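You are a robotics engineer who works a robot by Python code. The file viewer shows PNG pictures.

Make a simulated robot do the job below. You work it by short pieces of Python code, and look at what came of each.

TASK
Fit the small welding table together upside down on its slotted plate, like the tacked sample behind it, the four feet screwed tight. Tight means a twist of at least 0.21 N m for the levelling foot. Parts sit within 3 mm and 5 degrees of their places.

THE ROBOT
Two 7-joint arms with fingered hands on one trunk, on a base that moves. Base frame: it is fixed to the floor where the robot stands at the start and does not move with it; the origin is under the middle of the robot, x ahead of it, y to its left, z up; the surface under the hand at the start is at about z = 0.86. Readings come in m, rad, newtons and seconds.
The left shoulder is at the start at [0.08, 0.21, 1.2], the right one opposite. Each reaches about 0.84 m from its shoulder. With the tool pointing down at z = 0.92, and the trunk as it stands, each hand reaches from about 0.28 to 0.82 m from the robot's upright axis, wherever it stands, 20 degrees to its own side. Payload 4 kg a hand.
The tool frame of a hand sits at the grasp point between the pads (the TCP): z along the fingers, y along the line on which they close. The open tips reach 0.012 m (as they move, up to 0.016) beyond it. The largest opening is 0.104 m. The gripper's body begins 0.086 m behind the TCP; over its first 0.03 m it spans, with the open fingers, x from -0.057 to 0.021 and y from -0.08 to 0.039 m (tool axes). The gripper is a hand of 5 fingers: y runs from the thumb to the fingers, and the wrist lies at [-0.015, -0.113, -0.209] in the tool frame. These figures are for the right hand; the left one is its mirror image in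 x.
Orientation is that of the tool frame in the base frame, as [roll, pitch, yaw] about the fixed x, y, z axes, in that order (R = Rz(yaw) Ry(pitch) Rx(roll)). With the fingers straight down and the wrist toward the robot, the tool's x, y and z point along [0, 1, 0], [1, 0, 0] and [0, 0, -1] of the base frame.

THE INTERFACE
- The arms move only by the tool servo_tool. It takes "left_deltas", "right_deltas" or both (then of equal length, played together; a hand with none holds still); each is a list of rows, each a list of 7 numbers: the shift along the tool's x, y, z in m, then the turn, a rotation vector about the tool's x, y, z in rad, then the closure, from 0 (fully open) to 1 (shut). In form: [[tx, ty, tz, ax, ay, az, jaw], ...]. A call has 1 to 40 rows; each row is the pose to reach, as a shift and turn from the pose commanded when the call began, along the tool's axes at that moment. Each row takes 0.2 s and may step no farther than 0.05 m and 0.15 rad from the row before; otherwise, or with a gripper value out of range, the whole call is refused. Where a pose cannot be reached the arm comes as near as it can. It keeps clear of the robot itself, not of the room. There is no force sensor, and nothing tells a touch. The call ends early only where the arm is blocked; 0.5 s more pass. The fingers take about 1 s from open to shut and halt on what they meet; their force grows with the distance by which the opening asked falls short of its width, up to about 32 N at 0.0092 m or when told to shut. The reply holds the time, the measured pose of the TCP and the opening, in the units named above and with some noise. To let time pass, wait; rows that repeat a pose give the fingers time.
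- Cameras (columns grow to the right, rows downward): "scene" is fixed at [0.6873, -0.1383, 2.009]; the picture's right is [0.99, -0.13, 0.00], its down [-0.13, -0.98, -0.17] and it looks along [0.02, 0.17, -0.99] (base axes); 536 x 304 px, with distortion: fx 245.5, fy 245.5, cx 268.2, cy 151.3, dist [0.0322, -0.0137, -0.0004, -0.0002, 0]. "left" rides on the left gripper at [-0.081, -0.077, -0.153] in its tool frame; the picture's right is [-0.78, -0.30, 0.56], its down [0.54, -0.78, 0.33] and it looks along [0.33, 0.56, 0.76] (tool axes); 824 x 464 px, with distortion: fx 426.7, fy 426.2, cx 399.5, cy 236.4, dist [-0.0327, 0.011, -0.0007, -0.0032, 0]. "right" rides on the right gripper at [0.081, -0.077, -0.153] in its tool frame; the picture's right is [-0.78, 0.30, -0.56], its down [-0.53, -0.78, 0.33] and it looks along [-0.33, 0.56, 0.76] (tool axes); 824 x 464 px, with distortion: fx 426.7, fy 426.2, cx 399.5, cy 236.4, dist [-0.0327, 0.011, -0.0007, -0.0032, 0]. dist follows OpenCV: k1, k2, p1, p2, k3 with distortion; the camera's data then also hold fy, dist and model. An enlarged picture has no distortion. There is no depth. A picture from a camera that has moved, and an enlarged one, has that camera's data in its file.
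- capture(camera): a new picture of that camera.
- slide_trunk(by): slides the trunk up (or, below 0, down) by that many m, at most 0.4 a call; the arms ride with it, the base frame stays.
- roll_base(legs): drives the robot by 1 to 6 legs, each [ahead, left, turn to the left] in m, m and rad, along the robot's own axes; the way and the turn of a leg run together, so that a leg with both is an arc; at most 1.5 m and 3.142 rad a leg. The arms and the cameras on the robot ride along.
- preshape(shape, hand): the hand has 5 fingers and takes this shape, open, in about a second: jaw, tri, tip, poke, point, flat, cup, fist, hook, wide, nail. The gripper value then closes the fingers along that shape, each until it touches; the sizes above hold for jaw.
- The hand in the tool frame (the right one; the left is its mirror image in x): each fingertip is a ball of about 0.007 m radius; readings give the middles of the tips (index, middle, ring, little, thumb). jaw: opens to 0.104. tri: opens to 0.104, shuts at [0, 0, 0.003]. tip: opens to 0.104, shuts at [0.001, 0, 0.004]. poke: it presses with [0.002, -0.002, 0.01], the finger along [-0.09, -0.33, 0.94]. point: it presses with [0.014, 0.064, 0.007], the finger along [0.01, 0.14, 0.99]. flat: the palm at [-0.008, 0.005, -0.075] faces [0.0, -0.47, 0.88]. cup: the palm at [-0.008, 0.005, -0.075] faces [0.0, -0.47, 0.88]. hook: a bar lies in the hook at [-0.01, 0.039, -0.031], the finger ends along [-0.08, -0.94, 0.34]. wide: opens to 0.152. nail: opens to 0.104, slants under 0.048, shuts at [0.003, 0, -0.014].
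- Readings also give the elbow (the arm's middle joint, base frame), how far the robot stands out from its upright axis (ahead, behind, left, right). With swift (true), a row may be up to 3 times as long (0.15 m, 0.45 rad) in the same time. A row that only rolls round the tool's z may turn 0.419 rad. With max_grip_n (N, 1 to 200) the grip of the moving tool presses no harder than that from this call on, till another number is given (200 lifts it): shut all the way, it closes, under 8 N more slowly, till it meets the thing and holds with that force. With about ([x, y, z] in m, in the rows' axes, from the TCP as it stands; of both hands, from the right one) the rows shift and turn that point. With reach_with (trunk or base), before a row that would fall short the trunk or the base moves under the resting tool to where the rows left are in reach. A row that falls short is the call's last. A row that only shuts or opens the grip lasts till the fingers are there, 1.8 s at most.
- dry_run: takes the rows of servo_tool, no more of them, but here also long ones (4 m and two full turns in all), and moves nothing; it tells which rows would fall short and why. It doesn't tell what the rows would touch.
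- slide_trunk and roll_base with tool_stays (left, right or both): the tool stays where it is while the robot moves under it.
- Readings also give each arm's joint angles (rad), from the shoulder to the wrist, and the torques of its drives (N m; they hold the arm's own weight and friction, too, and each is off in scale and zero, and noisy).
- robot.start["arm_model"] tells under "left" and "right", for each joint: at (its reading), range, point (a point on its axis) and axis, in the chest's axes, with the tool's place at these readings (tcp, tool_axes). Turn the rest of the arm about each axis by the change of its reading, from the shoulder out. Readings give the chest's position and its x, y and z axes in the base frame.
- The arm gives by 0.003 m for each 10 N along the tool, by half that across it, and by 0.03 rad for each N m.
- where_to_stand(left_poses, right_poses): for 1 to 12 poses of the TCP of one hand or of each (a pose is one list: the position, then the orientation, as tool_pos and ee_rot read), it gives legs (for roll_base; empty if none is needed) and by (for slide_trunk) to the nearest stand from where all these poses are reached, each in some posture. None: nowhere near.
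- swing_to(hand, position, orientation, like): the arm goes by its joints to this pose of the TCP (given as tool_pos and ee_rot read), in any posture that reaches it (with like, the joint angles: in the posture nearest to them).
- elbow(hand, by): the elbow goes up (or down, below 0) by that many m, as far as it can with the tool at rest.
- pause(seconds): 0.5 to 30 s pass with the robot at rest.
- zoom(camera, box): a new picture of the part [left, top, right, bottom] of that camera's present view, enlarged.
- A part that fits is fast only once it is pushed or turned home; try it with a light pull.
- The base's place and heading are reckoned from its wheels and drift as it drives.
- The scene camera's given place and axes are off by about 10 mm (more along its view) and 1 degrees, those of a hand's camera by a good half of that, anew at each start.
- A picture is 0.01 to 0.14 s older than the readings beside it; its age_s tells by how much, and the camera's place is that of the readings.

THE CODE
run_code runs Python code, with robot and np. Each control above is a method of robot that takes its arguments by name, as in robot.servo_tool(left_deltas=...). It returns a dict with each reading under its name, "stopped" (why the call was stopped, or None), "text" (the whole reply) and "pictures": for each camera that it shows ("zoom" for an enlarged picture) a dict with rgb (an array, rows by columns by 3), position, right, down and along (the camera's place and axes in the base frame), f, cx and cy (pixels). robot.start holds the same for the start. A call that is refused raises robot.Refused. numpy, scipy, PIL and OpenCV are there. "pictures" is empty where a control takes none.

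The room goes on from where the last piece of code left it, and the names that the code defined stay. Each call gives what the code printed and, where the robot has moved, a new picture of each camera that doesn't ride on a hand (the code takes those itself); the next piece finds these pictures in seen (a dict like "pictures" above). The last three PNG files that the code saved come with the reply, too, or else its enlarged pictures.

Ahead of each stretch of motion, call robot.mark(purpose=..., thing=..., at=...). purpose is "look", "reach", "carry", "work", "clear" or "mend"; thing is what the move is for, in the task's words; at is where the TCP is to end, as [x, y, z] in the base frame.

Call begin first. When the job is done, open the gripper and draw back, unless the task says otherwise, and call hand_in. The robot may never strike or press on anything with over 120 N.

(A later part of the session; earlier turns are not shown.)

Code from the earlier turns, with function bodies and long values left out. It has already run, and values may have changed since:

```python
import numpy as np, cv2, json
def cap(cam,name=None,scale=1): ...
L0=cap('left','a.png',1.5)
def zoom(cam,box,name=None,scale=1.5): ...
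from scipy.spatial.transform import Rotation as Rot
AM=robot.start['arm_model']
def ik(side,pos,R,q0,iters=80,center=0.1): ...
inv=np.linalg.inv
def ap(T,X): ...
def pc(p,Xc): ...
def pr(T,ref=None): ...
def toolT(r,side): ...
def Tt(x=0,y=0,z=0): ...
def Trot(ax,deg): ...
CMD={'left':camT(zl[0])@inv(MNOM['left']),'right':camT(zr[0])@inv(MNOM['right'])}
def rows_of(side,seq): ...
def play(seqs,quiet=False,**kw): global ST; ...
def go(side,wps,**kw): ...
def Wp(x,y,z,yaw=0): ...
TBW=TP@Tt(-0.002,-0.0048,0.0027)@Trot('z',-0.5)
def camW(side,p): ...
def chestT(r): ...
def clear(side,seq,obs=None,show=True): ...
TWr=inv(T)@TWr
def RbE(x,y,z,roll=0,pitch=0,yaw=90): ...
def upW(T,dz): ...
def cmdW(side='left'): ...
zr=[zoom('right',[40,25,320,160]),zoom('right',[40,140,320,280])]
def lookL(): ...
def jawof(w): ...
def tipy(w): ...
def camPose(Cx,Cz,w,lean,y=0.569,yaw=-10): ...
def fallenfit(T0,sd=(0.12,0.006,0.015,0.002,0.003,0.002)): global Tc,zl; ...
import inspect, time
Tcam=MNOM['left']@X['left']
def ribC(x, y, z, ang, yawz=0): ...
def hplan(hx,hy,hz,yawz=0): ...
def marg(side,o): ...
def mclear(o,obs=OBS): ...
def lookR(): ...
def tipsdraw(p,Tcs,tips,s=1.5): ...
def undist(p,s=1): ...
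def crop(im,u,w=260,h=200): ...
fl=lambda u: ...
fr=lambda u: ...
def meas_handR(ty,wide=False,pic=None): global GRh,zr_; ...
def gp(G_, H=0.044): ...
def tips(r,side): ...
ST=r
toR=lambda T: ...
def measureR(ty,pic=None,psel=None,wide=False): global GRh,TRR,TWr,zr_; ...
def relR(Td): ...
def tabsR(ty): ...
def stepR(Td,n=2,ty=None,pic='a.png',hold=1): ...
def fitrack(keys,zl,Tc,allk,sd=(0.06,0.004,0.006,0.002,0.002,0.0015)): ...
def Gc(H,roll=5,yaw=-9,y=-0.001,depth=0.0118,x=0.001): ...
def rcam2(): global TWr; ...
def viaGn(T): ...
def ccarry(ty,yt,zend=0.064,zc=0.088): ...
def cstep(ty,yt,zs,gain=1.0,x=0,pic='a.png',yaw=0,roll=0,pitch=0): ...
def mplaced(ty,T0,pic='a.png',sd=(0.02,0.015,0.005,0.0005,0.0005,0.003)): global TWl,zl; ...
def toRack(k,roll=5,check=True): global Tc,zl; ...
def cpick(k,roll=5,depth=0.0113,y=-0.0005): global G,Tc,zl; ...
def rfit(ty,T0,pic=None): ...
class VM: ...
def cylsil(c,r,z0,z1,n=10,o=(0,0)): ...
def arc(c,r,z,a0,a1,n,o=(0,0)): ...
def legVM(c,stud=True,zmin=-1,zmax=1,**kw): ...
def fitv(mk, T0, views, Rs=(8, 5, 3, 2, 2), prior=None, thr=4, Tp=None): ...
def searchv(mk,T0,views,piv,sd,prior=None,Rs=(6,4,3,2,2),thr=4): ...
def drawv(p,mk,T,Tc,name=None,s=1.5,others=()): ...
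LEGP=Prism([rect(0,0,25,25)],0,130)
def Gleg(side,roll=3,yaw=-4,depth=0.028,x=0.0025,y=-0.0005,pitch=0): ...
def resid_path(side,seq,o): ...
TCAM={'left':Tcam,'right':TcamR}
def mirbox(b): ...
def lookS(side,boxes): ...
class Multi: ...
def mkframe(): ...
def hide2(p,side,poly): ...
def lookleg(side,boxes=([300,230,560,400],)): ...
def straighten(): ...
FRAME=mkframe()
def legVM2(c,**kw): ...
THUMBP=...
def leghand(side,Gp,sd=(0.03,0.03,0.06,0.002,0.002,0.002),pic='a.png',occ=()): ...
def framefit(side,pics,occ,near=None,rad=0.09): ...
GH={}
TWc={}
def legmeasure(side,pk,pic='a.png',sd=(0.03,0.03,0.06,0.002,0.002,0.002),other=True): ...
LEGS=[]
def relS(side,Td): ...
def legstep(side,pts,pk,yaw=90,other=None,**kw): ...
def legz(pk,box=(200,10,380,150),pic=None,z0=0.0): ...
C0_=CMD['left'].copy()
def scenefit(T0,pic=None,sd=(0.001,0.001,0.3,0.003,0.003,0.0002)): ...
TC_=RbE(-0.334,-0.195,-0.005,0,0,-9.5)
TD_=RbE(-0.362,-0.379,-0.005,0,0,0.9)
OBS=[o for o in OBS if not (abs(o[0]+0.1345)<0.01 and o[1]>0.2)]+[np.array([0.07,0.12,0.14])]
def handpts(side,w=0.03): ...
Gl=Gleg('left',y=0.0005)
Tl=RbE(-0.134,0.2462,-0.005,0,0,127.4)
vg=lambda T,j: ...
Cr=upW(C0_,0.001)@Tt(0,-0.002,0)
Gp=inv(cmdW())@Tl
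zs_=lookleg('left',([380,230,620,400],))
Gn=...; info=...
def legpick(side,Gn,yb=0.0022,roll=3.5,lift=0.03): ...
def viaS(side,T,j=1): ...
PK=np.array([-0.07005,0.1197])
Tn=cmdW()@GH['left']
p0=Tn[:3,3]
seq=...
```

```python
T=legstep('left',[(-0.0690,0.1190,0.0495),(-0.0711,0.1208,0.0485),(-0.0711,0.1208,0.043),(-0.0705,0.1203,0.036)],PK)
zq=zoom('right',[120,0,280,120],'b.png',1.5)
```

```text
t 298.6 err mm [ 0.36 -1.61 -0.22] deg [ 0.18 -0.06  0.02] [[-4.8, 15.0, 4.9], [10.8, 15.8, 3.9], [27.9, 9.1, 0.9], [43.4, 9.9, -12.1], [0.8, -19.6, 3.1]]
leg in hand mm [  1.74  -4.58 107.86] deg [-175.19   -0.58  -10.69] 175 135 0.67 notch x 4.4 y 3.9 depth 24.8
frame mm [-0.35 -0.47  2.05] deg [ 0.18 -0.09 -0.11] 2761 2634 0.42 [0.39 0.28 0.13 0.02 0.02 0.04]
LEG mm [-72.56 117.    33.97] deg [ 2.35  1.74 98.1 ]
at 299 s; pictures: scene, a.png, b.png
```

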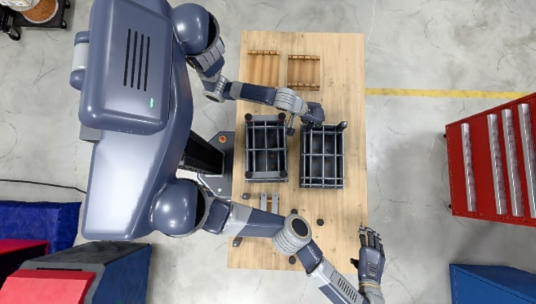

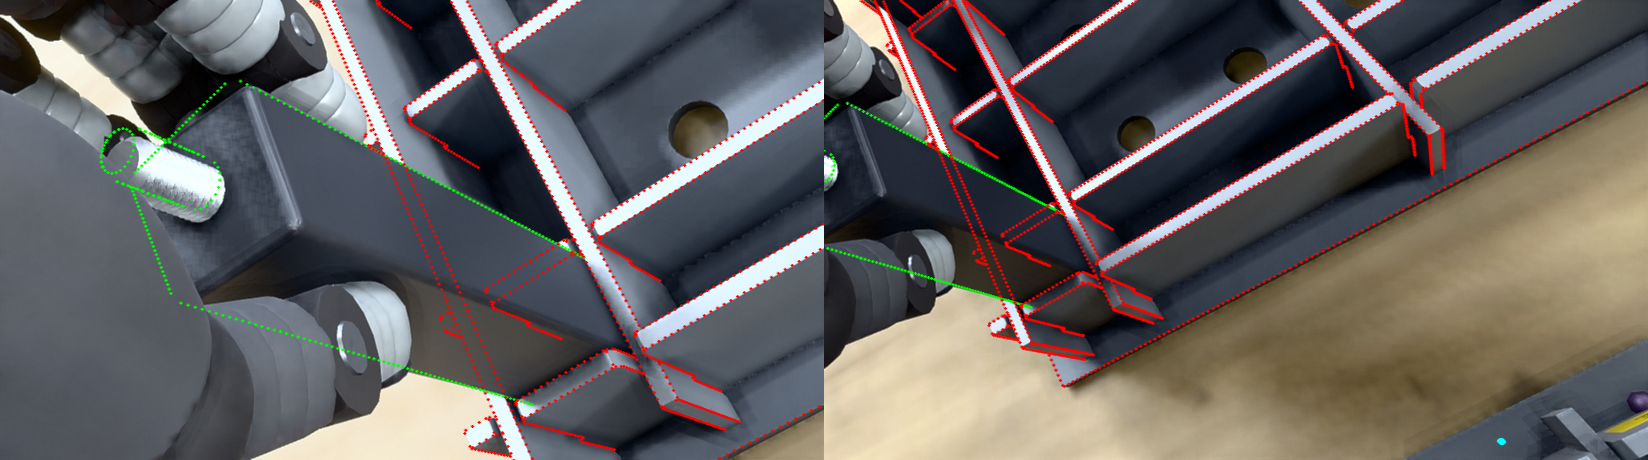

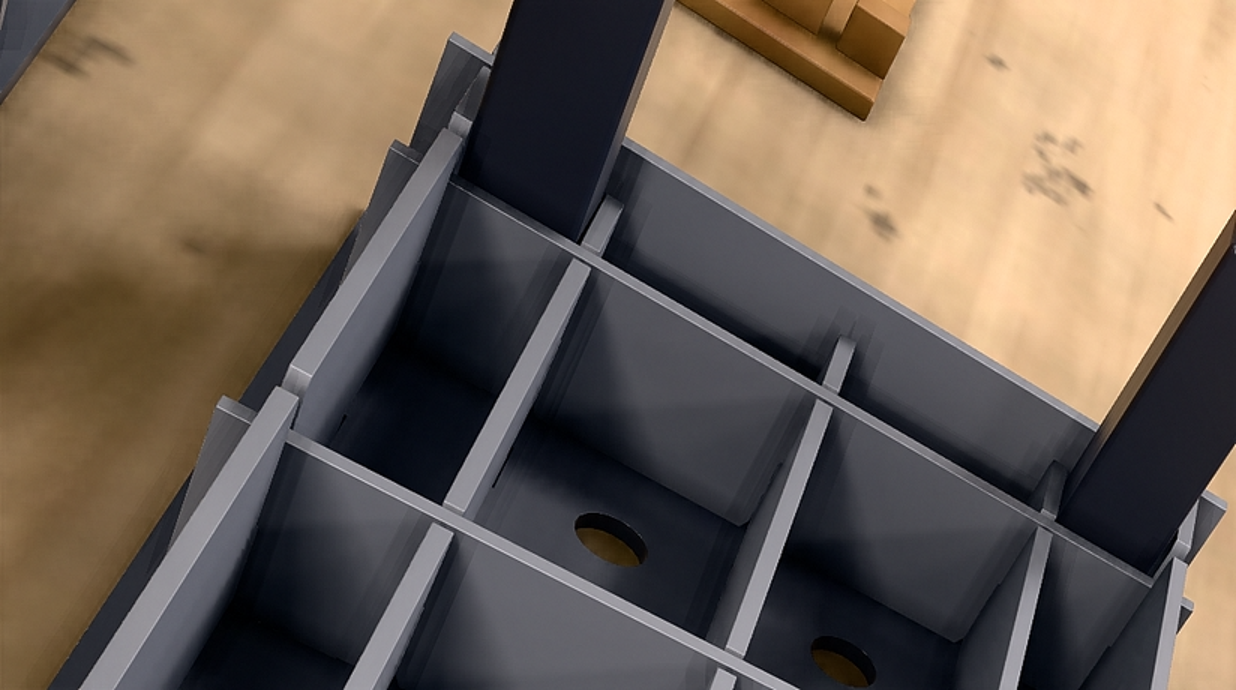

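```python
C0_=CMD['left'].copy(); sh=TBW[:3,:3]@np.array([0.0004,-0.0004,0])
robot.mark(purpose='work',thing='leg (press home)',at=[float(a) for a in upW(C0_,-0.039)[:3,3]])
play({'left':[(Tt(*sh)@upW(C0_,z-0.036),1) for z in (0.030,0.020,0.010,0.003,-0.002,-0.004)]})
T2=legz(PK,box=(110,0,290,130),pic='b.png')
```

```text
t 300.1 left rows 6 err mm [ 0.49 -1.76 -0.23] deg [ 0.24 -0.07  0.19] open 0.0143 elbowW [-0.472  0.233  0.223] q [-0.728, -0.063, 0.398, 1.847, -0.166, -1.115, 0.309] chest 1.3898
by right mm [-70.05 119.7   89.84] deg [-0. -0. 90.] 15 13 0.11
at 300 s; pictures: scene, b.png
```

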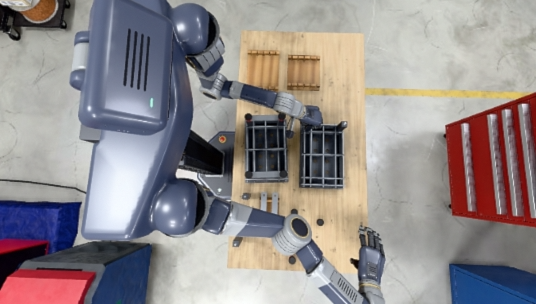

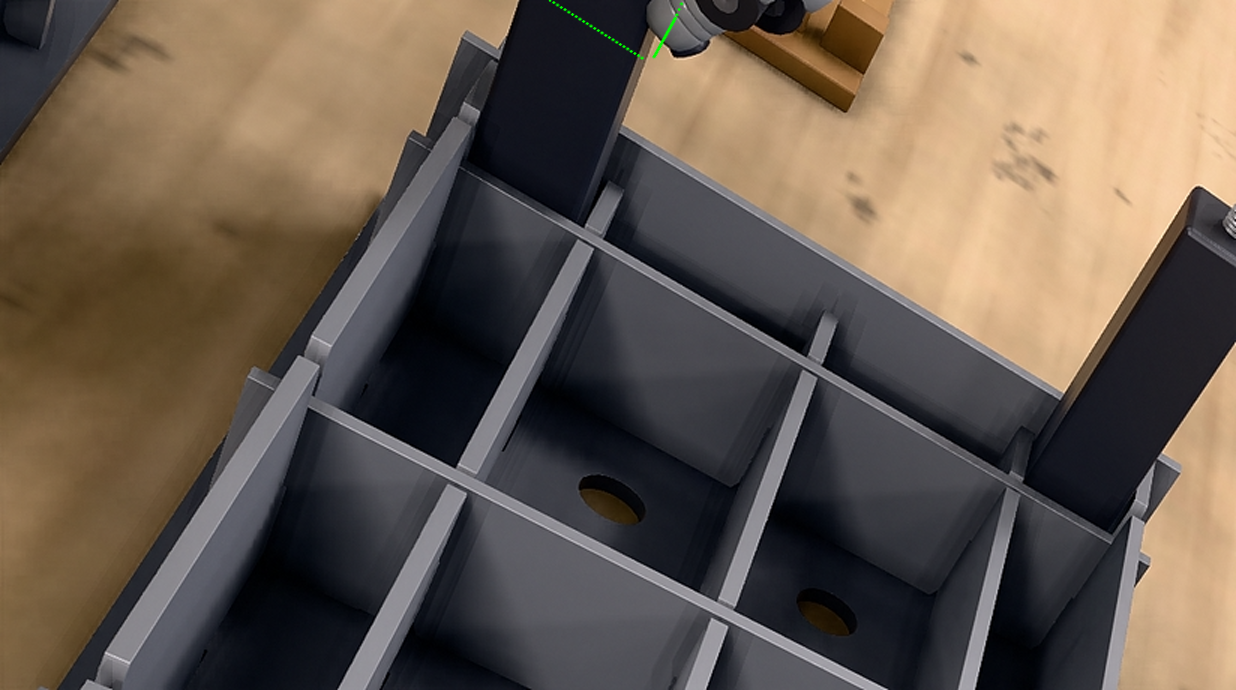

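```python
def legseat(side,pk,pic='a.png',z0=0.0,boxes=([300,230,560,400],[440,200,824,464],[420,60,824,290])):
    zs_=lookleg(side,boxes); T0=RbE(pk[0],pk[1],z0,0,0,90)
    Tw=framefit(side,zs_,[(LEGP,T0)]+LEGS,pk,0.13); TWc[side]=Tw
    v=dict(pics=zs_[:1],T=Tw,occ=[(FRAME,np.eye(4))])
    T,info=searchv(legVM2,T0,[v],[0,0,0.02],(0.01,0.01,0.01,0.0004,0.0004,0.003),prior=np.array([2e-3,2e-3,2e-3,2e-5,2e-5,1])); print('seat',pr(T),info['n'],info['inl'],info['sg'],'top',np.round(ap(T,[0,0,0.13])*1e3,1))
    if pic: drawv(zs_[0],legVM2,T,Tw,pic,others=[(FRAME,np.eye(4))])
    return T
T=legseat('left',PK); print(tips(ST,'left'))
```

```text
frame mm [0.62 0.88 1.07] deg [0.33 0.16 0.05] 1936 1782 0.35 [0.31 0.26 0.11 0.01 0.01 0.03]
seat mm [-70.04 119.69  -2.93] deg [-0.49  0.41 89.97] 160 133 0.61 top [-71.2 120.6 127.1]
[[-4.8, 15.0, 4.9], [10.8, 15.8, 3.9], [27.9, 9.1, 0.9], [43.4, 9.9, -12.1], [0.8, -19.6, 3.1]]
at 300 s; pictures: a.png
```

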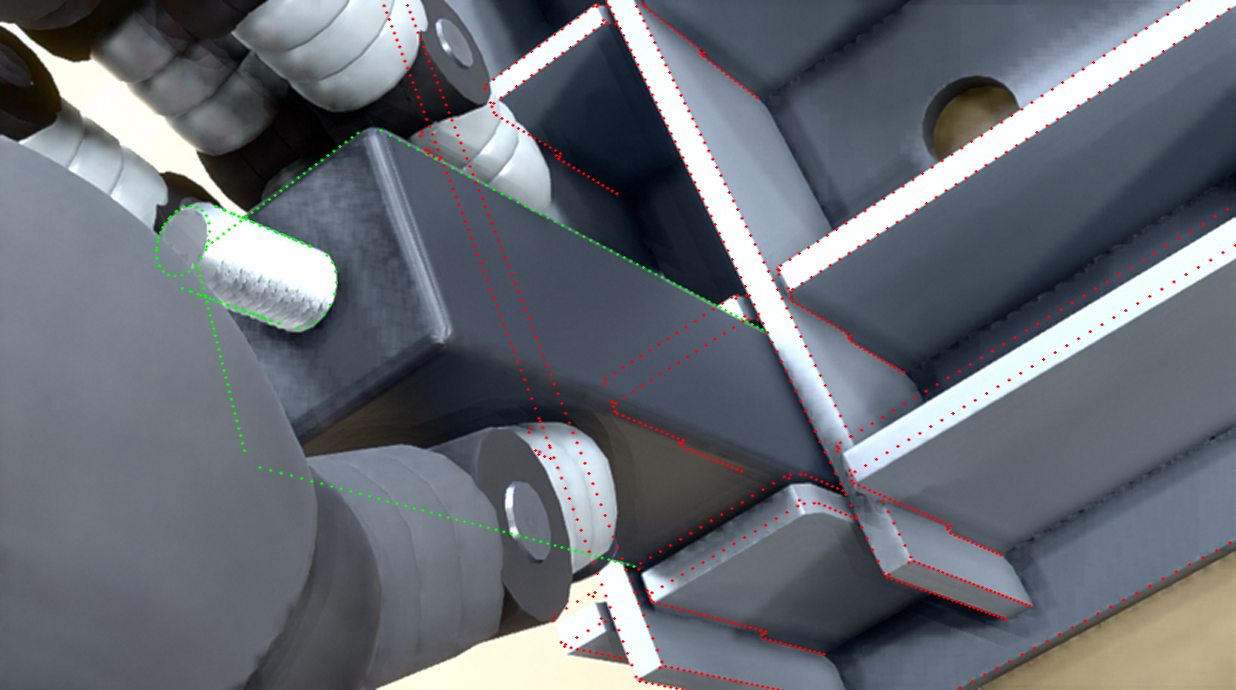

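```python
OBS=[o for o in OBS]+[np.array([-0.07,0.12,0.14])]
STUDS=np.array([[x,y,z] for x in(-0.07,0.07) for y in(-0.12,0.12) for z in(0.125,0.165)])
best=[]
for px in(-0.05,0,0.05,0.1):
  for py in(0.3,0.35,0.4):
    for pz in(0.16,0.2,0.25):
      for yaw in(-100,-85,-70,-55,-40):
        for tilt in(15,30,45,60):
          for side_ in(-20,0,20):
            T=Wp(px,py,pz,yaw)@Trot('x',-tilt)@Trot('y',side_); Tc=T@Tcam; Xc=ap(inv(Tc),STUDS)
            if Xc[:,2].min()<0.1: continue
            uv=pc(L0,Xc)
            if uv[:,0].min()<455 or uv[:,0].max()>805 or uv[:,1].min()<25 or uv[:,1].max()>440: continue
            best.append((Tc[2,3],px,py,pz,yaw,tilt,side_,np.linalg.norm(Xc,axis=1).max(),Tc[:3,3]))
best.sort(key=lambda b:b[0]+b[7]); print(len(best))
n=0
for b in best:
    T=Wp(*b[1:5])@Trot('x',-b[5])@Trot('y',b[6])
    seq=go('left',[(upW(CMD['left'],0.075),0.5),(TBW@T,0.5)]); o=clear('left',seq,show=False); m=marg('left',o)
    if m[0]>0.05 and resid_path('left',seq,o)<1: print(np.round(b[:8],3),np.round(b[8],3),m,mclear(o,OBS),np.round(o[-1][1][3],2)); n+=1
    if n>9: break
```

```text
333
[  0.224   0.      0.3     0.16  -40.     45.    -20.      0.563] [-0.146  0.391  0.224] (np.float64(0.13), 12, 5, np.float64(0.13)) 0.093 [-0.28  0.26  0.27]
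[  0.251   0.05    0.3     0.2   -70.     45.      0.      0.574] [-0.078  0.42   0.251] (np.float64(0.11), 12, 5, np.float64(0.12)) 0.092 [-0.23  0.32  0.34]
[  0.224   0.      0.35    0.16  -40.     45.    -20.      0.609] [-0.146  0.441  0.224] (np.float64(0.11), 11, 5, np.float64(0.11)) 0.096 [-0.26  0.31  0.3 ]
[  0.264   0.      0.3     0.2   -40.     45.    -20.      0.572] [-0.146  0.391  0.264] (np.float64(0.08), 12, 5, np.float64(0.08)) 0.093 [-0.27  0.25  0.27]
[  0.306   0.      0.3     0.2   -40.     30.    -20.      0.564] [-0.128  0.376  0.306] (np.float64(0.09), 11, 5, np.float64(0.09)) 0.092 [-0.27  0.25  0.28]
[  0.306   0.05    0.3     0.2   -55.     30.    -20.      0.571] [-0.054  0.407  0.306] (np.float64(0.13), 11, 5, np.float64(0.16)) 0.091 [-0.21  0.31  0.35]
[  0.224   0.      0.4     0.16  -40.     45.    -20.      0.655] [-0.146  0.491  0.224] (np.float64(0.07), 12, 3, np.float64(0.07)) 0.094 [-0.27  0.38  0.35]
[  0.314   0.05    0.3     0.25  -55.     45.    -20.      0.593] [-0.067  0.425  0.314] (np.float64(0.06), 13, 5, np.float64(0.06)) 0.09 [-0.22  0.32  0.35]
at 300 s; pictures: none, as the robot has not moved
```

```python
TLpark=Wp(0.0,0.355,0.19,-42)@Trot('x',-38)@Trot('y',-20); print(pc(L0,ap(inv(TLpark@Tcam),STUDS)).round())
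OBS_S=[o for o in OBS if o[1]>-0.15]
def testleg(Tleg,pk,k,psi1,roll=3,pitch=0,obs=None,dz=0):
    Gl=Gleg('right',roll=roll,pitch=pitch); Tl=Tleg@Trot('z',90*k); vg=lambda T:(TBW@T@inv(Gl),0.5)
    wps=[vg(upW(Tl,0.07)),vg(Tl),vg(upW(Tl,0.075)),vg(RbE(pk[0],pk[1],0.07,0,0,psi1)),vg(RbE(pk[0],pk[1],0,0,0,psi1)),vg(RbE(pk[0],pk[1],0.06,0,0,psi1))]
    seq=go('right',wps,blend=0.01); o=clear('right',seq,show=False)
    e=Rot.from_matrix((Tl@inv(Gl))[:3,:3]).as_euler('xyz',degrees=True)
    lo,hi=np.array(AM['right']['range']).T; M_=np.array([np.minimum(q-lo,hi-q) for q,P in o[6:]]); i,j=np.unravel_index(M_.argmin(),M_.shape)
    print('k',k,'tool yaw',round(e[2]-90),'psi1',psi1,'roll',roll,'pitch',pitch,'margin %.2f row %d joint %d of %d'%(M_.min(),i+6,j,len(seq)),'res',resid_path('right',seq,o),'clr',mclear(o,obs or OBS_S))
    return wps
for nm,Tleg,pk in(('D',TD_,(0.07,-0.12)),('C',TC_,(-0.07,-0.12))):
    print(nm)
    for k,psi1 in((1,90),(2,90),(2,180),(0,90),(3,180)): testleg(Tleg,pk,k,psi1)
```

```text
[[768.  88.]
 [762.  49.]
 [725. 192.]
 [716. 137.]
 [621. 121.]
 [614.  90.]
 [537. 210.]
 [524. 170.]]
D
k 1 tool yaw 5 psi1 90 roll 3 pitch 0 margin 0.00 row 6 joint 5 of 30 res 50.9 clr 0.128
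k 2 tool yaw -265 psi1 90 roll 3 pitch 0 margin 0.00 row 6 joint 5 of 31 res 158.7 clr 0.174
k 2 tool yaw -265 psi1 180 roll 3 pitch 0 margin 0.00 row 6 joint 5 of 30 res 158.8 clr 0.192
k 0 tool yaw -85 psi1 90 roll 3 pitch 0 margin 0.00 row 6 joint 5 of 43 res 107.1 clr 0.094
k 3 tool yaw -175 psi1 180 roll 3 pitch 0 margin 0.00 row 6 joint 5 of 36 res 189.7 clr 0.268
C
k 1 tool yaw -6 psi1 90 roll 3 pitch 0 margin 0.00 row 11 joint 1 of 26 res 102.9 clr 0.102
k 2 tool yaw 84 psi1 90 roll 3 pitch 0 margin 0.00 row 6 joint 5 of 30 res 90.1 clr 0.129
k 2 tool yaw 84 psi1 180 roll 3 pitch 0 margin 0.00 row 6 joint 5 of 25 res 90.2 clr 0.112
k 0 tool yaw -96 psi1 90 roll 3 pitch 0 margin 0.00 row 19 joint 2 of 46 res 104.1 clr 0.1
k 3 tool yaw -186 psi1 180 roll 3 pitch 0 margin 0.00 row 6 joint 5 of 33 res 150.5 clr 0.18
at 300 s; pictures: none, as the robot has not moved
```

```python
Tch=chestT(ST); rs_=np.random.default_rng(0)
def ikW(side,T,n=6,q0=None,dz=0):
    Tk=inv(upW(Tch,dz))@TBW@T; lo,hi=np.array(AM[side]['range']).T; out=[]
    starts=[np.array(q0)] if q0 is not None else [np.array([0.1,0.1,0.3,1.6,0,-1.2,0])]+[lo+(hi-lo)*rs_.uniform(0.25,0.75,7) for _ in range(n-1)]
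    for s in starts:
        q,e,el,mg=ik(side,Tk[:3,3],Tk[:3,:3],s,iters=60)
        if e<0.001: out.append((mg,q,ap(inv(TBW)@upW(Tch,dz),el)))
    return sorted(out,key=lambda a:-a[0])
t0=time.time()
for nm,Tleg in(('D',TD_),('C',TC_)):
    for k in (1,2,0):
        for pitch in(-35,0,35):
            Gl=Gleg('right',roll=3,pitch=pitch); Tl=Tleg@Trot('z',90*k); T=Tl@inv(Gl)
            a=ikW('right',upW(T,0.075),n=3)
            if not a: print(nm,k,pitch,'-'); continue
            b=ikW('right',T,q0=a[0][1])
            print(nm,k,pitch,'wrist',np.round(ap(T,[-0.015,-0.113,-0.209]),2),'up %.2f'%a[0][0],np.round(a[0][1],2),np.round(a[0][2],2),'down',round(b[0][0],2) if b else None)
print(time.time()-t0)
```

```text
D 1 -35 wrist [-0.48 -0.28  0.28] up 0.08 [ 0.79 -1.07  0.5   2.36  1.11 -0.7  -1.78] [-0.62 -0.01  0.39] down 0.13
D 1 0 wrist [-0.48 -0.4   0.3 ] up 0.40 [ 0.21 -0.71  1.16  2.17  1.3  -1.49 -1.14] [-0.63 -0.15  0.3 ] down 0.49
D 1 35 wrist [-0.48 -0.52  0.25] up 0.33 [-0.36 -0.82  1.44  1.69  1.73 -1.67 -0.88] [-0.65 -0.27  0.32] down 0.42
D 2 -35 wrist [-0.47 -0.5   0.28] up 0.18 [-0.36 -0.89  1.39  1.8   1.71 -1.83 -2.64] [-0.66 -0.27  0.34] down 0.18
D 2 0 -
D 2 35 wrist [-0.22 -0.5   0.25] up 0.28 [ 1.59  1.53 -2.27  1.52 -0.94  1.58  1.4 ] [-0.45 -0.51  0.52] down 0.25
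D 0 -35 wrist [-0.26 -0.26  0.28] up 0.20 [ 1.05 -0.34 -0.62  2.15 -1.1  -1.81  0.52] [-0.5  -0.11  0.24] down 0.39
D 0 0 wrist [-0.38 -0.26  0.3 ] up 0.10 [ 0.78 -0.79  0.    2.47 -0.48 -1.17  0.79] [-0.6  -0.05  0.32] down 0.34
D 0 35 wrist [-0.5  -0.26  0.25] up 0.15 [ 1.16 -1.    0.45  2.29  1.18 -0.68 -0.27] [-0.53  0.03  0.38] down 0.22
C 1 -35 wrist [-0.44 -0.07  0.28] up 0.30 [-0.2  -0.85 -0.74  2.26 -1.4  -1.52  0.68] [-0.66 -0.27  0.34] down 0.35
C 1 0 -
C 1 35 wrist [-0.47 -0.31  0.25] up 0.22 [ 0.6  -0.93  0.57  2.25  1.39 -1.44 -0.88] [-0.64 -0.06  0.36] down 0.28
C 2 -35 wrist [-0.46 -0.3   0.28] up 0.08 [ 0.35 -1.07  0.54  2.35  1.36 -1.42 -2.56] [-0.69 -0.11  0.39] down 0.12
C 2 0 wrist [-0.33 -0.32  0.3 ] up 0.26 [-0.66 -0.88  0.91  2.3  -1.8   1.53  1.72] [-0.63 -0.34  0.34] down 0.3
C 2 35 wrist [-0.22 -0.34  0.25] up 0.27 [ 1.6   1.2  -2.13  1.89  1.97 -1.35 -1.06] [-0.46 -0.49  0.42] down 0.29
C 0 -35 wrist [-0.21 -0.09  0.28] up 0.36 [-1.5   1.29  2.11  1.95 -1.95 -1.45  1.09] [-0.43  0.08  0.45] down 0.33
C 0 0 wrist [-0.33 -0.07  0.3 ] up 0.24 [ 0.7  -0.91 -1.    2.25 -1.43 -1.7   1.63] [-0.63 -0.07  0.35] down 0.29
C 0 35 wrist [-0.45 -0.05  0.25] up 0.20 [-0.05 -0.96 -0.79  2.15 -1.53 -1.64  2.61] [-0.69 -0.24  0.36] down 0.23
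2.322171688079834
at 300 s; pictures: none, as the robot has not moved
```

```python
def pose(T): B=TBW@T; return [float(a) for a in (*B[:3,3],*Rot.from_matrix(B[:3,:3]).as_euler('xyz'))]
Gr_=Gleg('right')
PD=[TD_@Trot('z',90)@inv(Gr_),upW(TD_@Trot('z',90)@inv(Gr_),0.075)]; PCc=[TC_@Trot('z',90)@inv(Gr_),upW(TC_@Trot('z',90)@inv(Gr_),0.075)]
PP=[RbE(x,-0.12,z,0,0,90)@inv(Gr_) for x in(0.07,-0.07) for z in(0,0.07)]
PS=[Wp(-0.261,-0.26,0.02,0),Wp(0,0.12,0.16,90),Wp(0,-0.12,0.16,90)]
for nm,ps in(('D',PD),('C',PCc),('all',PD+PCc+PP+PS)):
    r=robot.where_to_stand(right_poses=[pose(T) for T in ps]); print(nm,r['text'][:400])
Gl=Gleg('left')
for nm,Tleg in(('D',TD_),('C',TC_)):
    for k in (0,1):
        T=Tleg@Trot('z',90*k)@inv(Gl); a=ikW('left',upW(T,0.075),n=3)
        if a: b=ikW('left',T,q0=a[0][1]); print('left',nm,k,'up %.2f'%a[0][0],np.round(a[0][1],2),np.round(a[0][2],2),'down',round(b[0][0],2) if b else None)
        else: print('left',nm,k,'-')
print(ST['stands out'])
p=zoom('scene',[100,0,400,304],'a.png',1.5)
```

```text
D legs: []
by: 0.0
C legs: [[0.075, -0.075, 0.0]]
by: 0.0
all legs: [[0.075, 0.075, 0.0]]
by: 0.0
left D 0 up 0.94 [-0.93  0.93 -0.97  1.05  0.64 -0.97  0.12] [-0.28  0.04  0.33] down 0.85
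left D 1 up 0.19 [-1.59  1.24 -0.72  0.22 -0.01 -1.51  1.75] [-0.43 -0.07  0.41] down None
left C 0 up 0.82 [-0.17  0.6  -1.29  1.75  0.74 -1.19 -0.2 ] [-0.27  0.2   0.27] down 0.88
left C 1 up 0.31 [ 0.68 -0.84 -1.77  1.58 -1.33 -1.22  0.82] [-0.62  0.09  0.32] down 0.41
[0.646, 0.27, 0.3, 0.566]
at 300 s; pictures: scene, a.png
```

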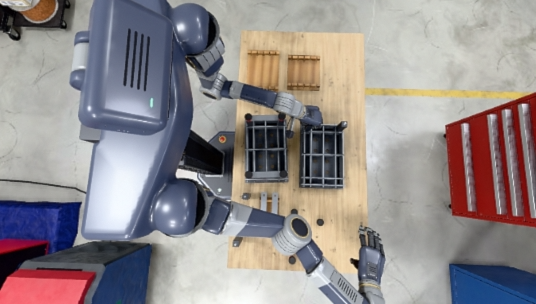

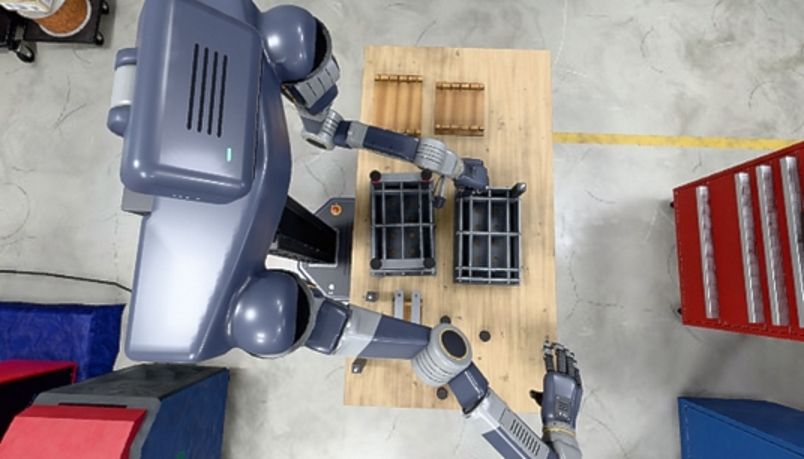

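```python
def report(side,seq,wps=None,obs=None,every=4):
    o=clear(side,seq,show=False); print(side,'rows',len(seq),marg(side,o),'res',resid_path(side,seq,o),'clr',mclear(o,obs or OBS_S))
    for k in list(range(0,len(seq),every))+[len(seq)-1]: print('  ',k,np.round((inv(TBW)@seq[k][0])[:3,3],2),np.round(o[k][0],2),'elbow',np.round(o[k][1][3],2))
    if wps is not None: print(robot.dry_run(**{side+'_deltas':rows_of(side,wps)})['text'].split(side+' fingertips')[0][:500])
    return o
for pitch in (0,20):
    Gr_=Gleg('right',pitch=pitch); Tl=TD_@Trot('z',90); vg=lambda T:(TBW@T@inv(Gr_),0.5)
    wps=[(TBW@Wp(-0.08,-0.40,0.19,20),0.5),vg(upW(Tl,0.07)),vg(Tl),vg(upW(Tl,0.075)),vg(RbE(-0.1,-0.3,0.075,0,0,90)),vg(RbE(0.07,-0.12,0.07,0,0,90)),vg(RbE(0.07,-0.12,0,0,0,90))]
    report('right',go('right',wps,blend=0.02),wps,every=5)
Gl=Gleg('left'); Tl=TC_; vg=lambda T:(TBW@T@inv(Gl),0.5)
wps=[(upW(CMD['left'],0.09),0.5),(TBW@Wp(-0.1,-0.05,0.2,-40),0.5),(TBW@Wp(-0.25,-0.2,0.2,-85),0.5),vg(upW(Tl,0.07)),vg(Tl),vg(upW(Tl,0.075)),vg(RbE(-0.12,-0.2,0.075,0,0,0)),vg(RbE(-0.07,-0.12,0.07,0,0,0)),vg(RbE(-0.07,-0.12,0,0,0,0))]
o=report('left',go('left',wps,blend=0.02),wps,every=5)
```

```text
right rows 34 (np.float64(0.0), 2, 5, np.float64(0.93)) res 43.3 clr 0.091
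   0 [ 0.07 -0.34  0.25] [ 0.35  1.18  0.79  0.6   0.14 -1.98 -1.84] elbow [-0.17 -0.28  0.4 ]
   5 [-0.02 -0.37  0.22] [ 0.15  0.84  0.94  1.35  0.12 -1.99 -1.55] elbow [-0.22 -0.22  0.31]
   10 [-0.15 -0.39  0.18] [-0.07  0.46  1.25  1.9   0.23 -1.95 -1.35] elbow [-0.31 -0.18  0.25]
   15 [-0.36 -0.38  0.16] [-0.52  0.22  2.46  2.14  0.62 -2.01 -1.69] elbow [-0.37 -0.16  0.23]
   20 [-0.28 -0.35  0.18] [-0.9   0.34  2.47  2.25  0.54 -1.99 -1.44] elbow [-0.37 -0.11  0.24]
   25 [-0.08 -0.28  0.18] [-0.94  0.46  1.62  2.03  0.05 -1.51 -0.85] elbow [-0.37 -0.09  0.25]
   30 [ 0.07 -0.12  0.17] [-0.94  0.8   1.27  1.51 -0.46 -1.11 -0.49] elbow [-0.33 -0.03  0.31]
   33 [ 0.07 -0.12  0.11] [-0.93  0.72  1.32  1.35 -0.4  -0.92 -0.47] elbow [-0.34 -0.04  0.29]
every row is in reach

right rows 34 (np.float64(0.0), 2, 5, np.float64(1.03)) res 95.8 clr 0.116
   0 [ 0.07 -0.34  0.25] [ 0.35  1.18  0.79  0.6   0.14 -1.98 -1.84] elbow [-0.17 -0.28  0.4 ]
   5 [-0.02 -0.37  0.22] [ 0.15  0.84  0.94  1.35  0.12 -1.99 -1.55] elbow [-0.22 -0.22  0.31]
   10 [-0.15 -0.39  0.18] [ 0.02  0.52  1.23  1.83  0.21 -2.01 -1.35] elbow [-0.29 -0.19  0.26]
   15 [-0.36 -0.38  0.16] [ 0.88  0.15  1.    1.89  0.7  -2.01 -1.37] elbow [-0.4  -0.22  0.22]
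   20 [-0.28 -0.35  0.18] [ 0.86 -0.02  0.6   2.    0.89 -2.01 -1.  ] elbow [-0.44 -0.18  0.22]
   25 [-0.08 -0.28  0.18] [ 0.45  0.13  0.2   1.87  0.66 -1.57 -0.46] elbow [-0.42 -0.21  0.22]
   30 [ 0.07 -0.12  0.17] [ 0.07  0.41 -0.05  1.5   0.37 -1.19  0.02] elbow [-0.33 -0.22  0.24]
   33 [ 0.07 -0.12  0.11] [ 0.06  0.36 -0.05  1.33  0.4  -0.98 -0.05] elbow [-0.35 -0.21  0.23]
every row is in reach

left rows 30 (np.float64(0.44), 26, 5, np.float64(0.59)) res 0.0 clr 0.09
   0 [-0.07  0.12  0.11] [-0.72 -0.04  0.41  1.85 -0.16 -1.14  0.29] elbow [-0.47  0.23  0.22]
   5 [-0.09  0.03  0.2 ] [-0.78  0.2   0.33  1.95 -0.08 -1.47  0.01] elbow [-0.41  0.18  0.23]
   10 [-0.16 -0.11  0.2 ] [-0.92  0.32  0.17  1.82  0.13 -1.51 -0.27] elbow [-0.39  0.15  0.23]
   15 [-0.3  -0.2   0.18] [-1.08  0.32  0.02  1.73  0.37 -1.48 -0.55] elbow [-0.4   0.14  0.23]
   20 [-0.3  -0.2   0.18] [-1.06  0.32  0.03  1.7   0.45 -1.48 -0.68] elbow [-0.4   0.15  0.23]
   25 [-0.1  -0.16  0.18] [-0.72  0.64  0.17  1.25  0.51 -1.52 -1.01] elbow [-0.32  0.1   0.27]
   29 [-0.07 -0.12  0.11] [-0.62  0.57  0.2   1.1   0.55 -1.41 -1.23] elbow [-0.32  0.12  0.26]
every row is in reach
at 300 s; pictures: scene
```

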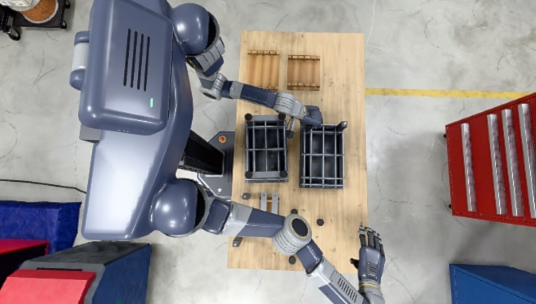

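```python
robot.mark(purpose='clear',thing='leg',at=[float(a) for a in upW(CMD['left'],0.072)[:3,3]])
play({'left':[(upW(CMD['left'],0.001),0.55)]})
LEGS.append((LEGP,RbE(-0.07005,0.1197,0,0,0,90)))
z0=ST['chest position'][2]; r=robot.slide_trunk(by=0.07); ST=r; print(r['stopped'],r['chest position'],r['chest position'][2]-z0)
for s in('left','right'): CMD[s]=upW(CMD[s],0.07); print(s,pr(toolT(r,s),CMD[s]))
print(r['text'][-600:])
p=cap('left','a.png',1.5); p=cap('right','b.png',1.5)
```

```text
t 300.7 left rows 1 err mm [-0.62 -1.74  0.28] deg [ 0.06 -0.06  0.02] open 0.0175 elbowW [-0.472  0.233  0.223] q [-0.73, -0.063, 0.394, 1.85, -0.169, -1.119, 0.314] chest 1.3897
None [0.437, 0.0684, 1.4604] 0.07069999999999999
left mm [-0.27 -2.96  0.51] deg [ 0.06 -0.06  0.02]
right mm [-1.78 -1.58  0.09] deg [-0.05 -0.13  0.27]
hape: jaw
right_fingertips: [[0.0053, 0.0592, 0.0027], [-0.0108, 0.0591, 0.0037], [-0.0279, 0.0603, 0.0002], [-0.043, 0.0565, -0.0186], [0.0004, -0.0603, 0.0021]]
right_joint angles: [0.356, 1.204, 0.812, 0.56, 0.113, -1.976, -1.862]
right_joint torques: [2.62, 17.27, -0.09, 4.69, 1.22, -0.55, 0.01]
right_elbow: [0.7233, -0.2746, 1.3384]
trunk travel left (down, up): [-0.835, 0.005]
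robot x, y, heading: [0.4359, 0.0725, -0.172]
stands out: [0.647, 0.27, 0.3, 0.566]
chest position: [0.437, 0.0684, 1.4604]
chest axes: [[0.9859, -0.1674, -0.0025], [0.1674, 0.9859, 0.0007], [0.0023, -0.0011, 1.0]]
at 302 s; pictures: scene, a.png, b.png
```

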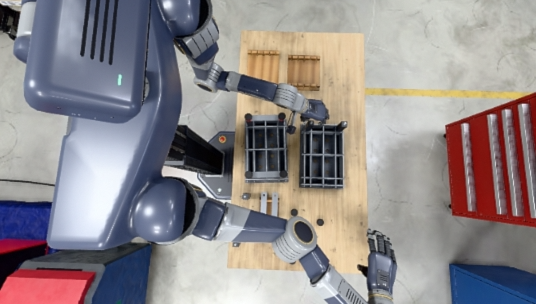

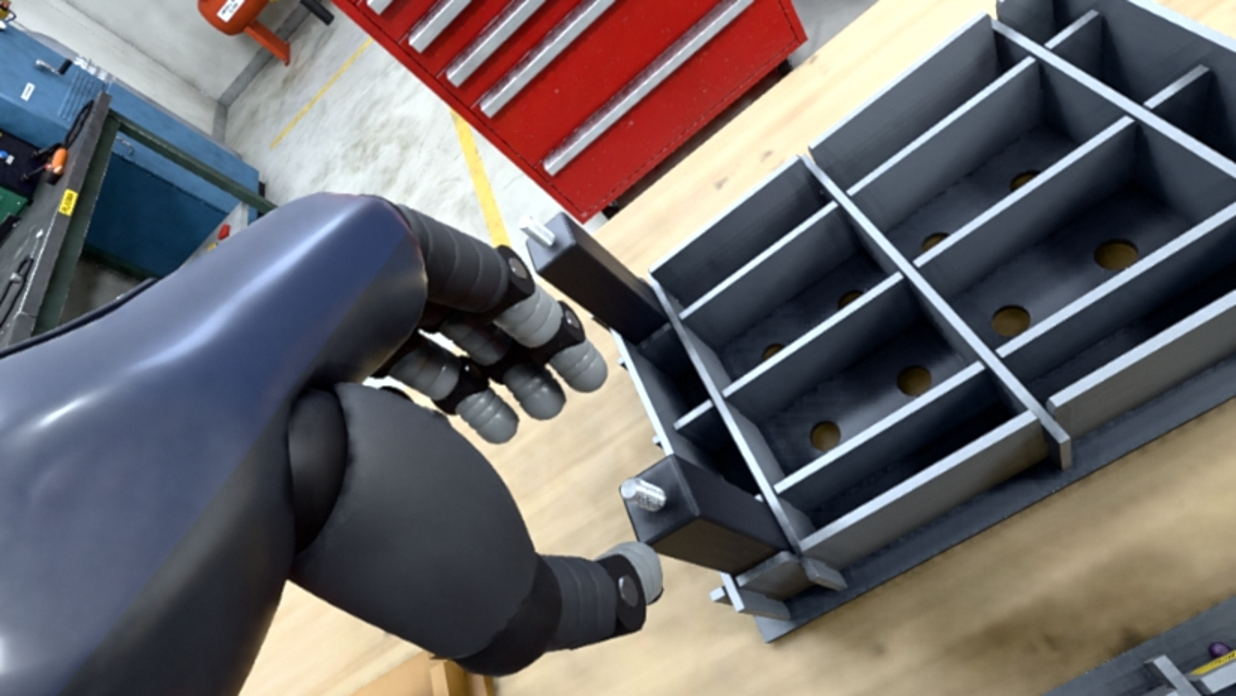

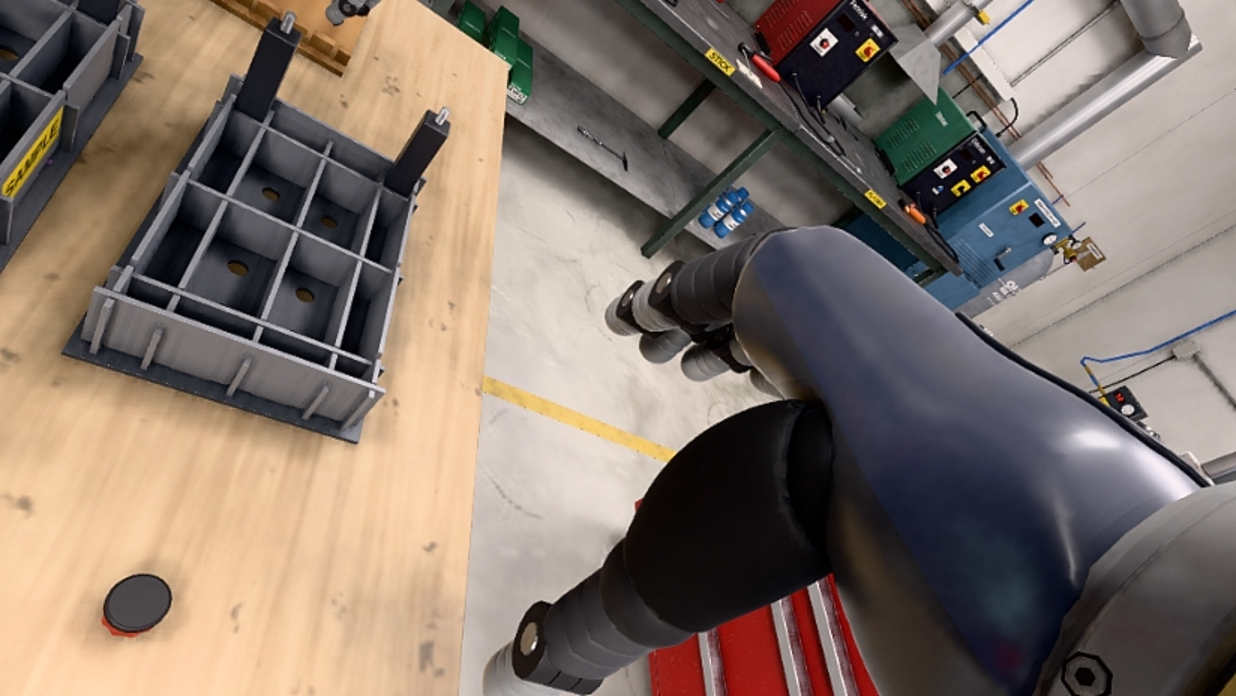

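```python
def rcam3():
    global TWr,zr
    zr=[zoom('right',[30,0,330,160]),zoom('right',[30,140,330,305])]; TWr=framefit('right',zr,LEGS)
rcam3()
def legcheck(side,pics,Tw,pk,idx=None):
    T0=RbE(pk[0],pk[1],0,0,0,90); v=dict(pics=pics,T=Tw,occ=[(FRAME,np.eye(4))]+[l for l in LEGS if np.linalg.norm(l[1][:2,3]-pk)>0.02]); return v,T0
zl=lookleg('left',([330,120,620,400],[440,100,824,440])); TWl=framefit('left',zl,LEGS)
for i,pk in enumerate([np.array([0.0699,0.1202]),np.array([-0.07,0.1197])]):
    v1,T0=legcheck('left',zl[:1],TWl,pk); v2,_=legcheck('right',zr[:1],TWr,pk)
    T,info=fitv(legVM2,T0,[v1,v2],Rs=(6,4,3,2,2)); print(pr(T),info['n'],info['inl'],info['sg'],'top',np.round(ap(T,[0,0,0.13])*1e3,1))
z=zoom('scene',[232,165,292,215],'a.png',1.5); print(z['f'],z['cx'],z['cy'])
```

```text
frame mm [-0.18  0.82  0.22] deg [0.04 0.04 0.29] 4543 4423 0.22 [0.06 0.08 0.03 0.   0.01 0.01]
frame mm [-0.3   0.66  2.29] deg [ 0.27  0.27 -0.02] 4597 4434 0.31 [0.23 0.13 0.08 0.01 0.01 0.02]
mm [ 69.31 118.89   0.18] deg [ 0.1   0.57 87.4 ] 519 450 0.31 top [ 69.6 120.2 130.2]
mm [-69.77 119.08  -0.11] deg [-0.07  0.33 89.5 ] 494 410 0.37 top [-69.9 119.8 129.9]
1506.7 305.8 -84.1
at 302 s; pictures: a.png
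```

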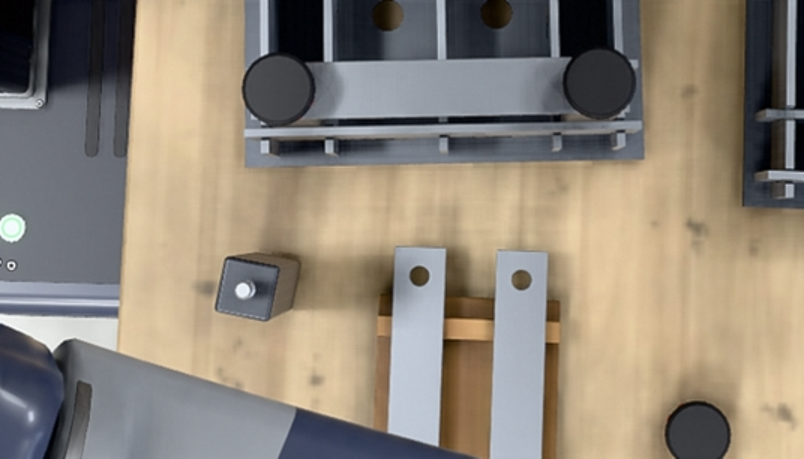

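```python
Gl=Gleg('left'); Tl=TC_; vg=lambda T:(TBW@T@inv(Gl),0.55)
wps=[(upW(CMD['left'],0.02),0.55),(TBW@Wp(-0.14,0.0,0.205,-38),0.55),vg(upW(Tl,0.105)),vg(upW(Tl,0.062))]
seq=go('left',wps,acc=0.012,blend=0.03); o=report('left',seq,seq)
def hclear(side,seq,obs,w=0.047):
    Hp=handpts(side,w); out=[]
    for T,j in seq:
        P=ap(inv(TBW)@T,Hp); out.append(min(np.sqrt(np.maximum(np.linalg.norm(P[:,:2]-b[:2],axis=1)-0.017,0)**2+np.maximum(P[:,2]-b[2]-0.015,0)**2).min() for b in obs))
    return np.round(out,3)
print(hclear('left',seq,OBS[:4]))
```

```text
left rows 19 (np.float64(0.63), 8, 3, np.float64(0.68)) res 0.0 clr 0.161
   0 [-0.07  0.12  0.18] [-0.8  -0.04  0.48  1.85 -0.16 -1.13  0.29] elbow [-0.47  0.23  0.29]
   4 [-0.11  0.05  0.2 ] [-0.86 -0.05  0.42  1.93 -0.01 -1.22  0.05] elbow [-0.47  0.23  0.29]
   8 [-0.18 -0.04  0.21] [-0.98 -0.03  0.31  1.94  0.16 -1.27 -0.23] elbow [-0.46  0.23  0.29]
   12 [-0.27 -0.13  0.21] [-1.1   0.05  0.19  1.86  0.31 -1.3  -0.48] elbow [-0.44  0.21  0.29]
   16 [-0.34 -0.19  0.19] [-1.19  0.19  0.09  1.64  0.44 -1.29 -0.72] elbow [-0.43  0.18  0.3 ]
   18 [-0.34 -0.19  0.16] [-1.19  0.17  0.09  1.58  0.45 -1.21 -0.76] elbow [-0.43  0.18  0.29]
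every row is in reach

[0.073 0.075 0.07  0.069 0.068 0.073 0.081 0.054 0.041 0.041 0.041 0.041 0.041 0.039 0.039 0.046 0.041 0.036 0.036]
at 302 s; pictures: scene
```

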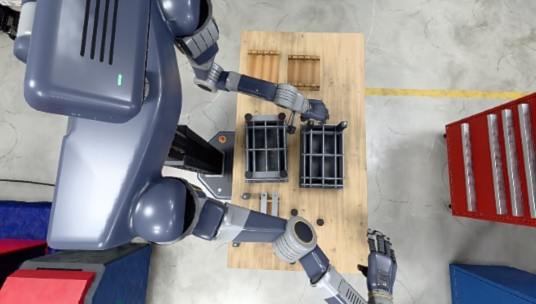

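```python
robot.mark(purpose='reach',thing='leg',at=[float(a) for a in vg(Tl)[0][:3,3]])
play({'left':seq})
def leglook(side,Tl,pic='a.png'):
    Gp=inv(cmdW(side))@Tl; zs_=lookleg(side,([380,230,620,400],))
    Gn,info=searchv(legVM2,Gp,[dict(pics=zs_,T=TCAM[side])],[0,0,0.1],(0.01,0.01,0.08,0.004,0.004,0.002),prior=np.array([2e-3,2e-3,1,1,1,5e-4])); print(pr(Gn),pr(Gp),info); drawv(zs_[0],legVM2,Gn,TCAM[side],pic); print(pr(cmdW(side)@Gn)); return Gn
Gn=leglook('left',Tl); p=cap('left','b.png',1.5)
```

```text
t 307.0 left rows 19 err mm [-3.48 -0.36 -0.82] deg [-0.08 -0.22  0.19] open 0.0476 elbowW [-0.427  0.188  0.294] q [-1.14, 0.159, 0.01, 1.59, 0.449, -1.208, -0.737] chest 1.4597
mm [  5.44  -8.28 169.11] deg [-176.29   -0.01   -4.73] mm [  1.9   -9.06 166.78] deg [-177.    0.   -4.] {'n': 329, 'inl': 283, 'sg': 0.33, 'sd': array([0.31, 0.24, 1.78, 0.02, 0.03, 0.09])}
mm [-330.76 -196.71   -7.28] deg [ 0.71  0.05 -8.77]
at 307 s; pictures: scene, a.png, b.png
```

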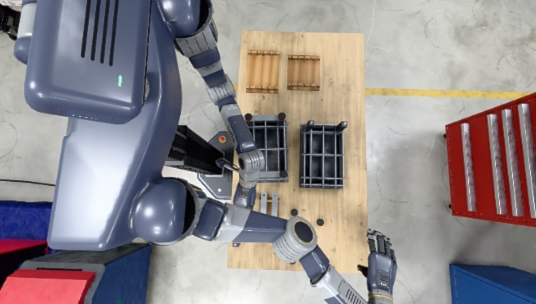

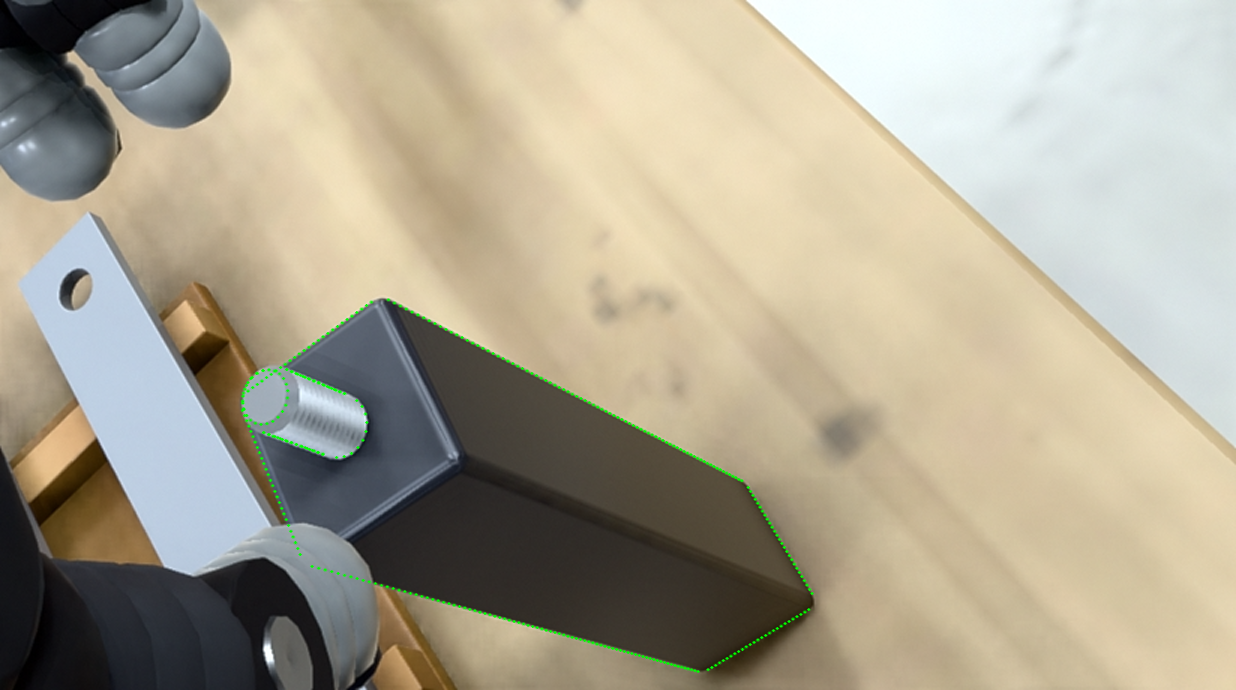

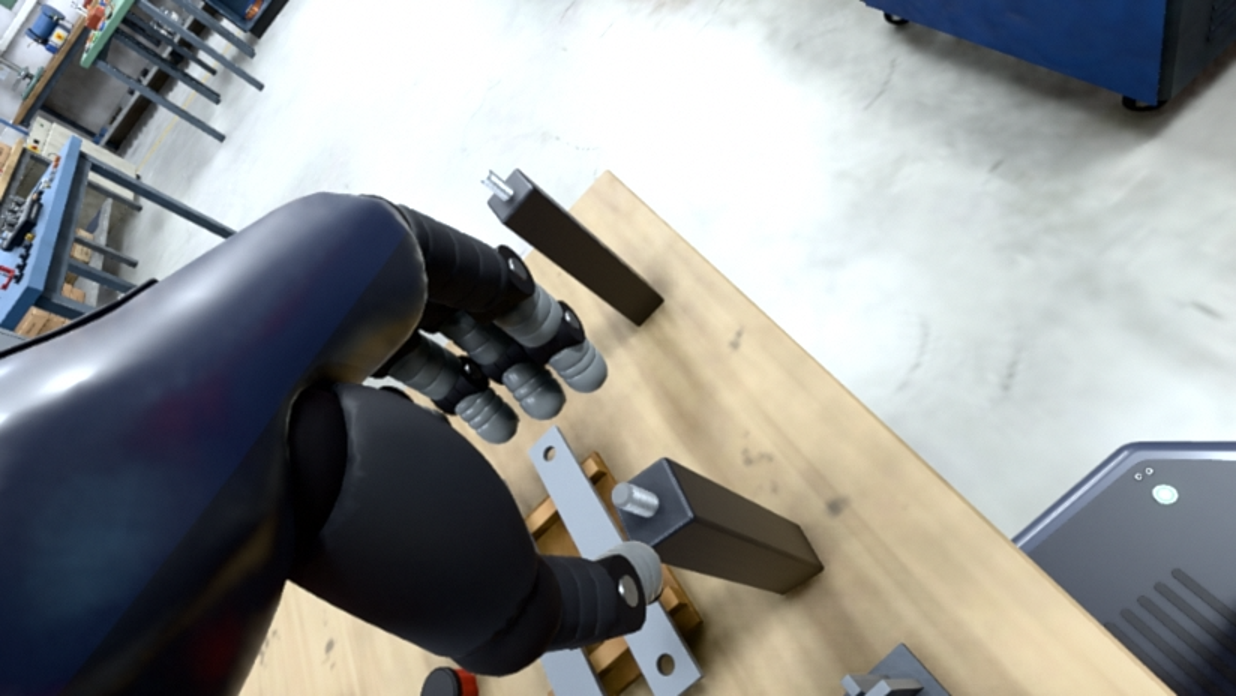

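```python
zq=hide2(zoom('left',[310,100,460,230]),'left',THUMBP); Tc=camW('left',zq)
TD2,info=searchv(legVM,TD_,[dict(pics=[zq],T=Tc)],[0,0,0.06],(0.005,0.005,0.05,0.004,0.004,0.002),prior=np.array([2e-3,2e-3,1,1,1,2e-4])); print('D',pr(TD2),info)
legpick('left',Gn,yb=0.0028)
```

```text
D mm [-360.01 -380.46   -5.02] deg [ 0.31 -0.27  0.71] {'n': 308, 'inl': 304, 'sg': 0.15, 'sd': array([0.5 , 0.08, 0.47, 0.01, 0.05, 0.06])}
step mm [ 3.48 -4.46 64.32] deg [ 0.21 -0.03 -0.73]
leg in hand mm [  0.94  -0.96 103.54] deg [-176.34    0.11   -3.83] 301 250 0.47 notch x 1.2 y 5.5 depth 29.3
[-1.3  2.7 -1.3]
[[-5.3, 16.5, 3.9], [10.8, 16.4, 5.7], [28.8, 10.9, 0.7], [42.3, 13.1, -11.9], [-1.3, -18.0, 2.1]]
leg in hand mm [  1.5   -2.02 104.43] deg [-177.33    0.1    -4.56] 290 261 0.28 notch x 1.7 y 2.7 depth 28.5
[[-5.3, 16.5, 3.9], [11.0, 16.7, 4.2], [27.1, 9.9, 1.3], [41.9, 11.9, -13.0], [-0.3, -18.0, 3.0]]
mm [-331.61 -197.92   23.16] deg [-0.11 -0.02 -8.21]
at 311 s; pictures: scene, b.png, a.png
```

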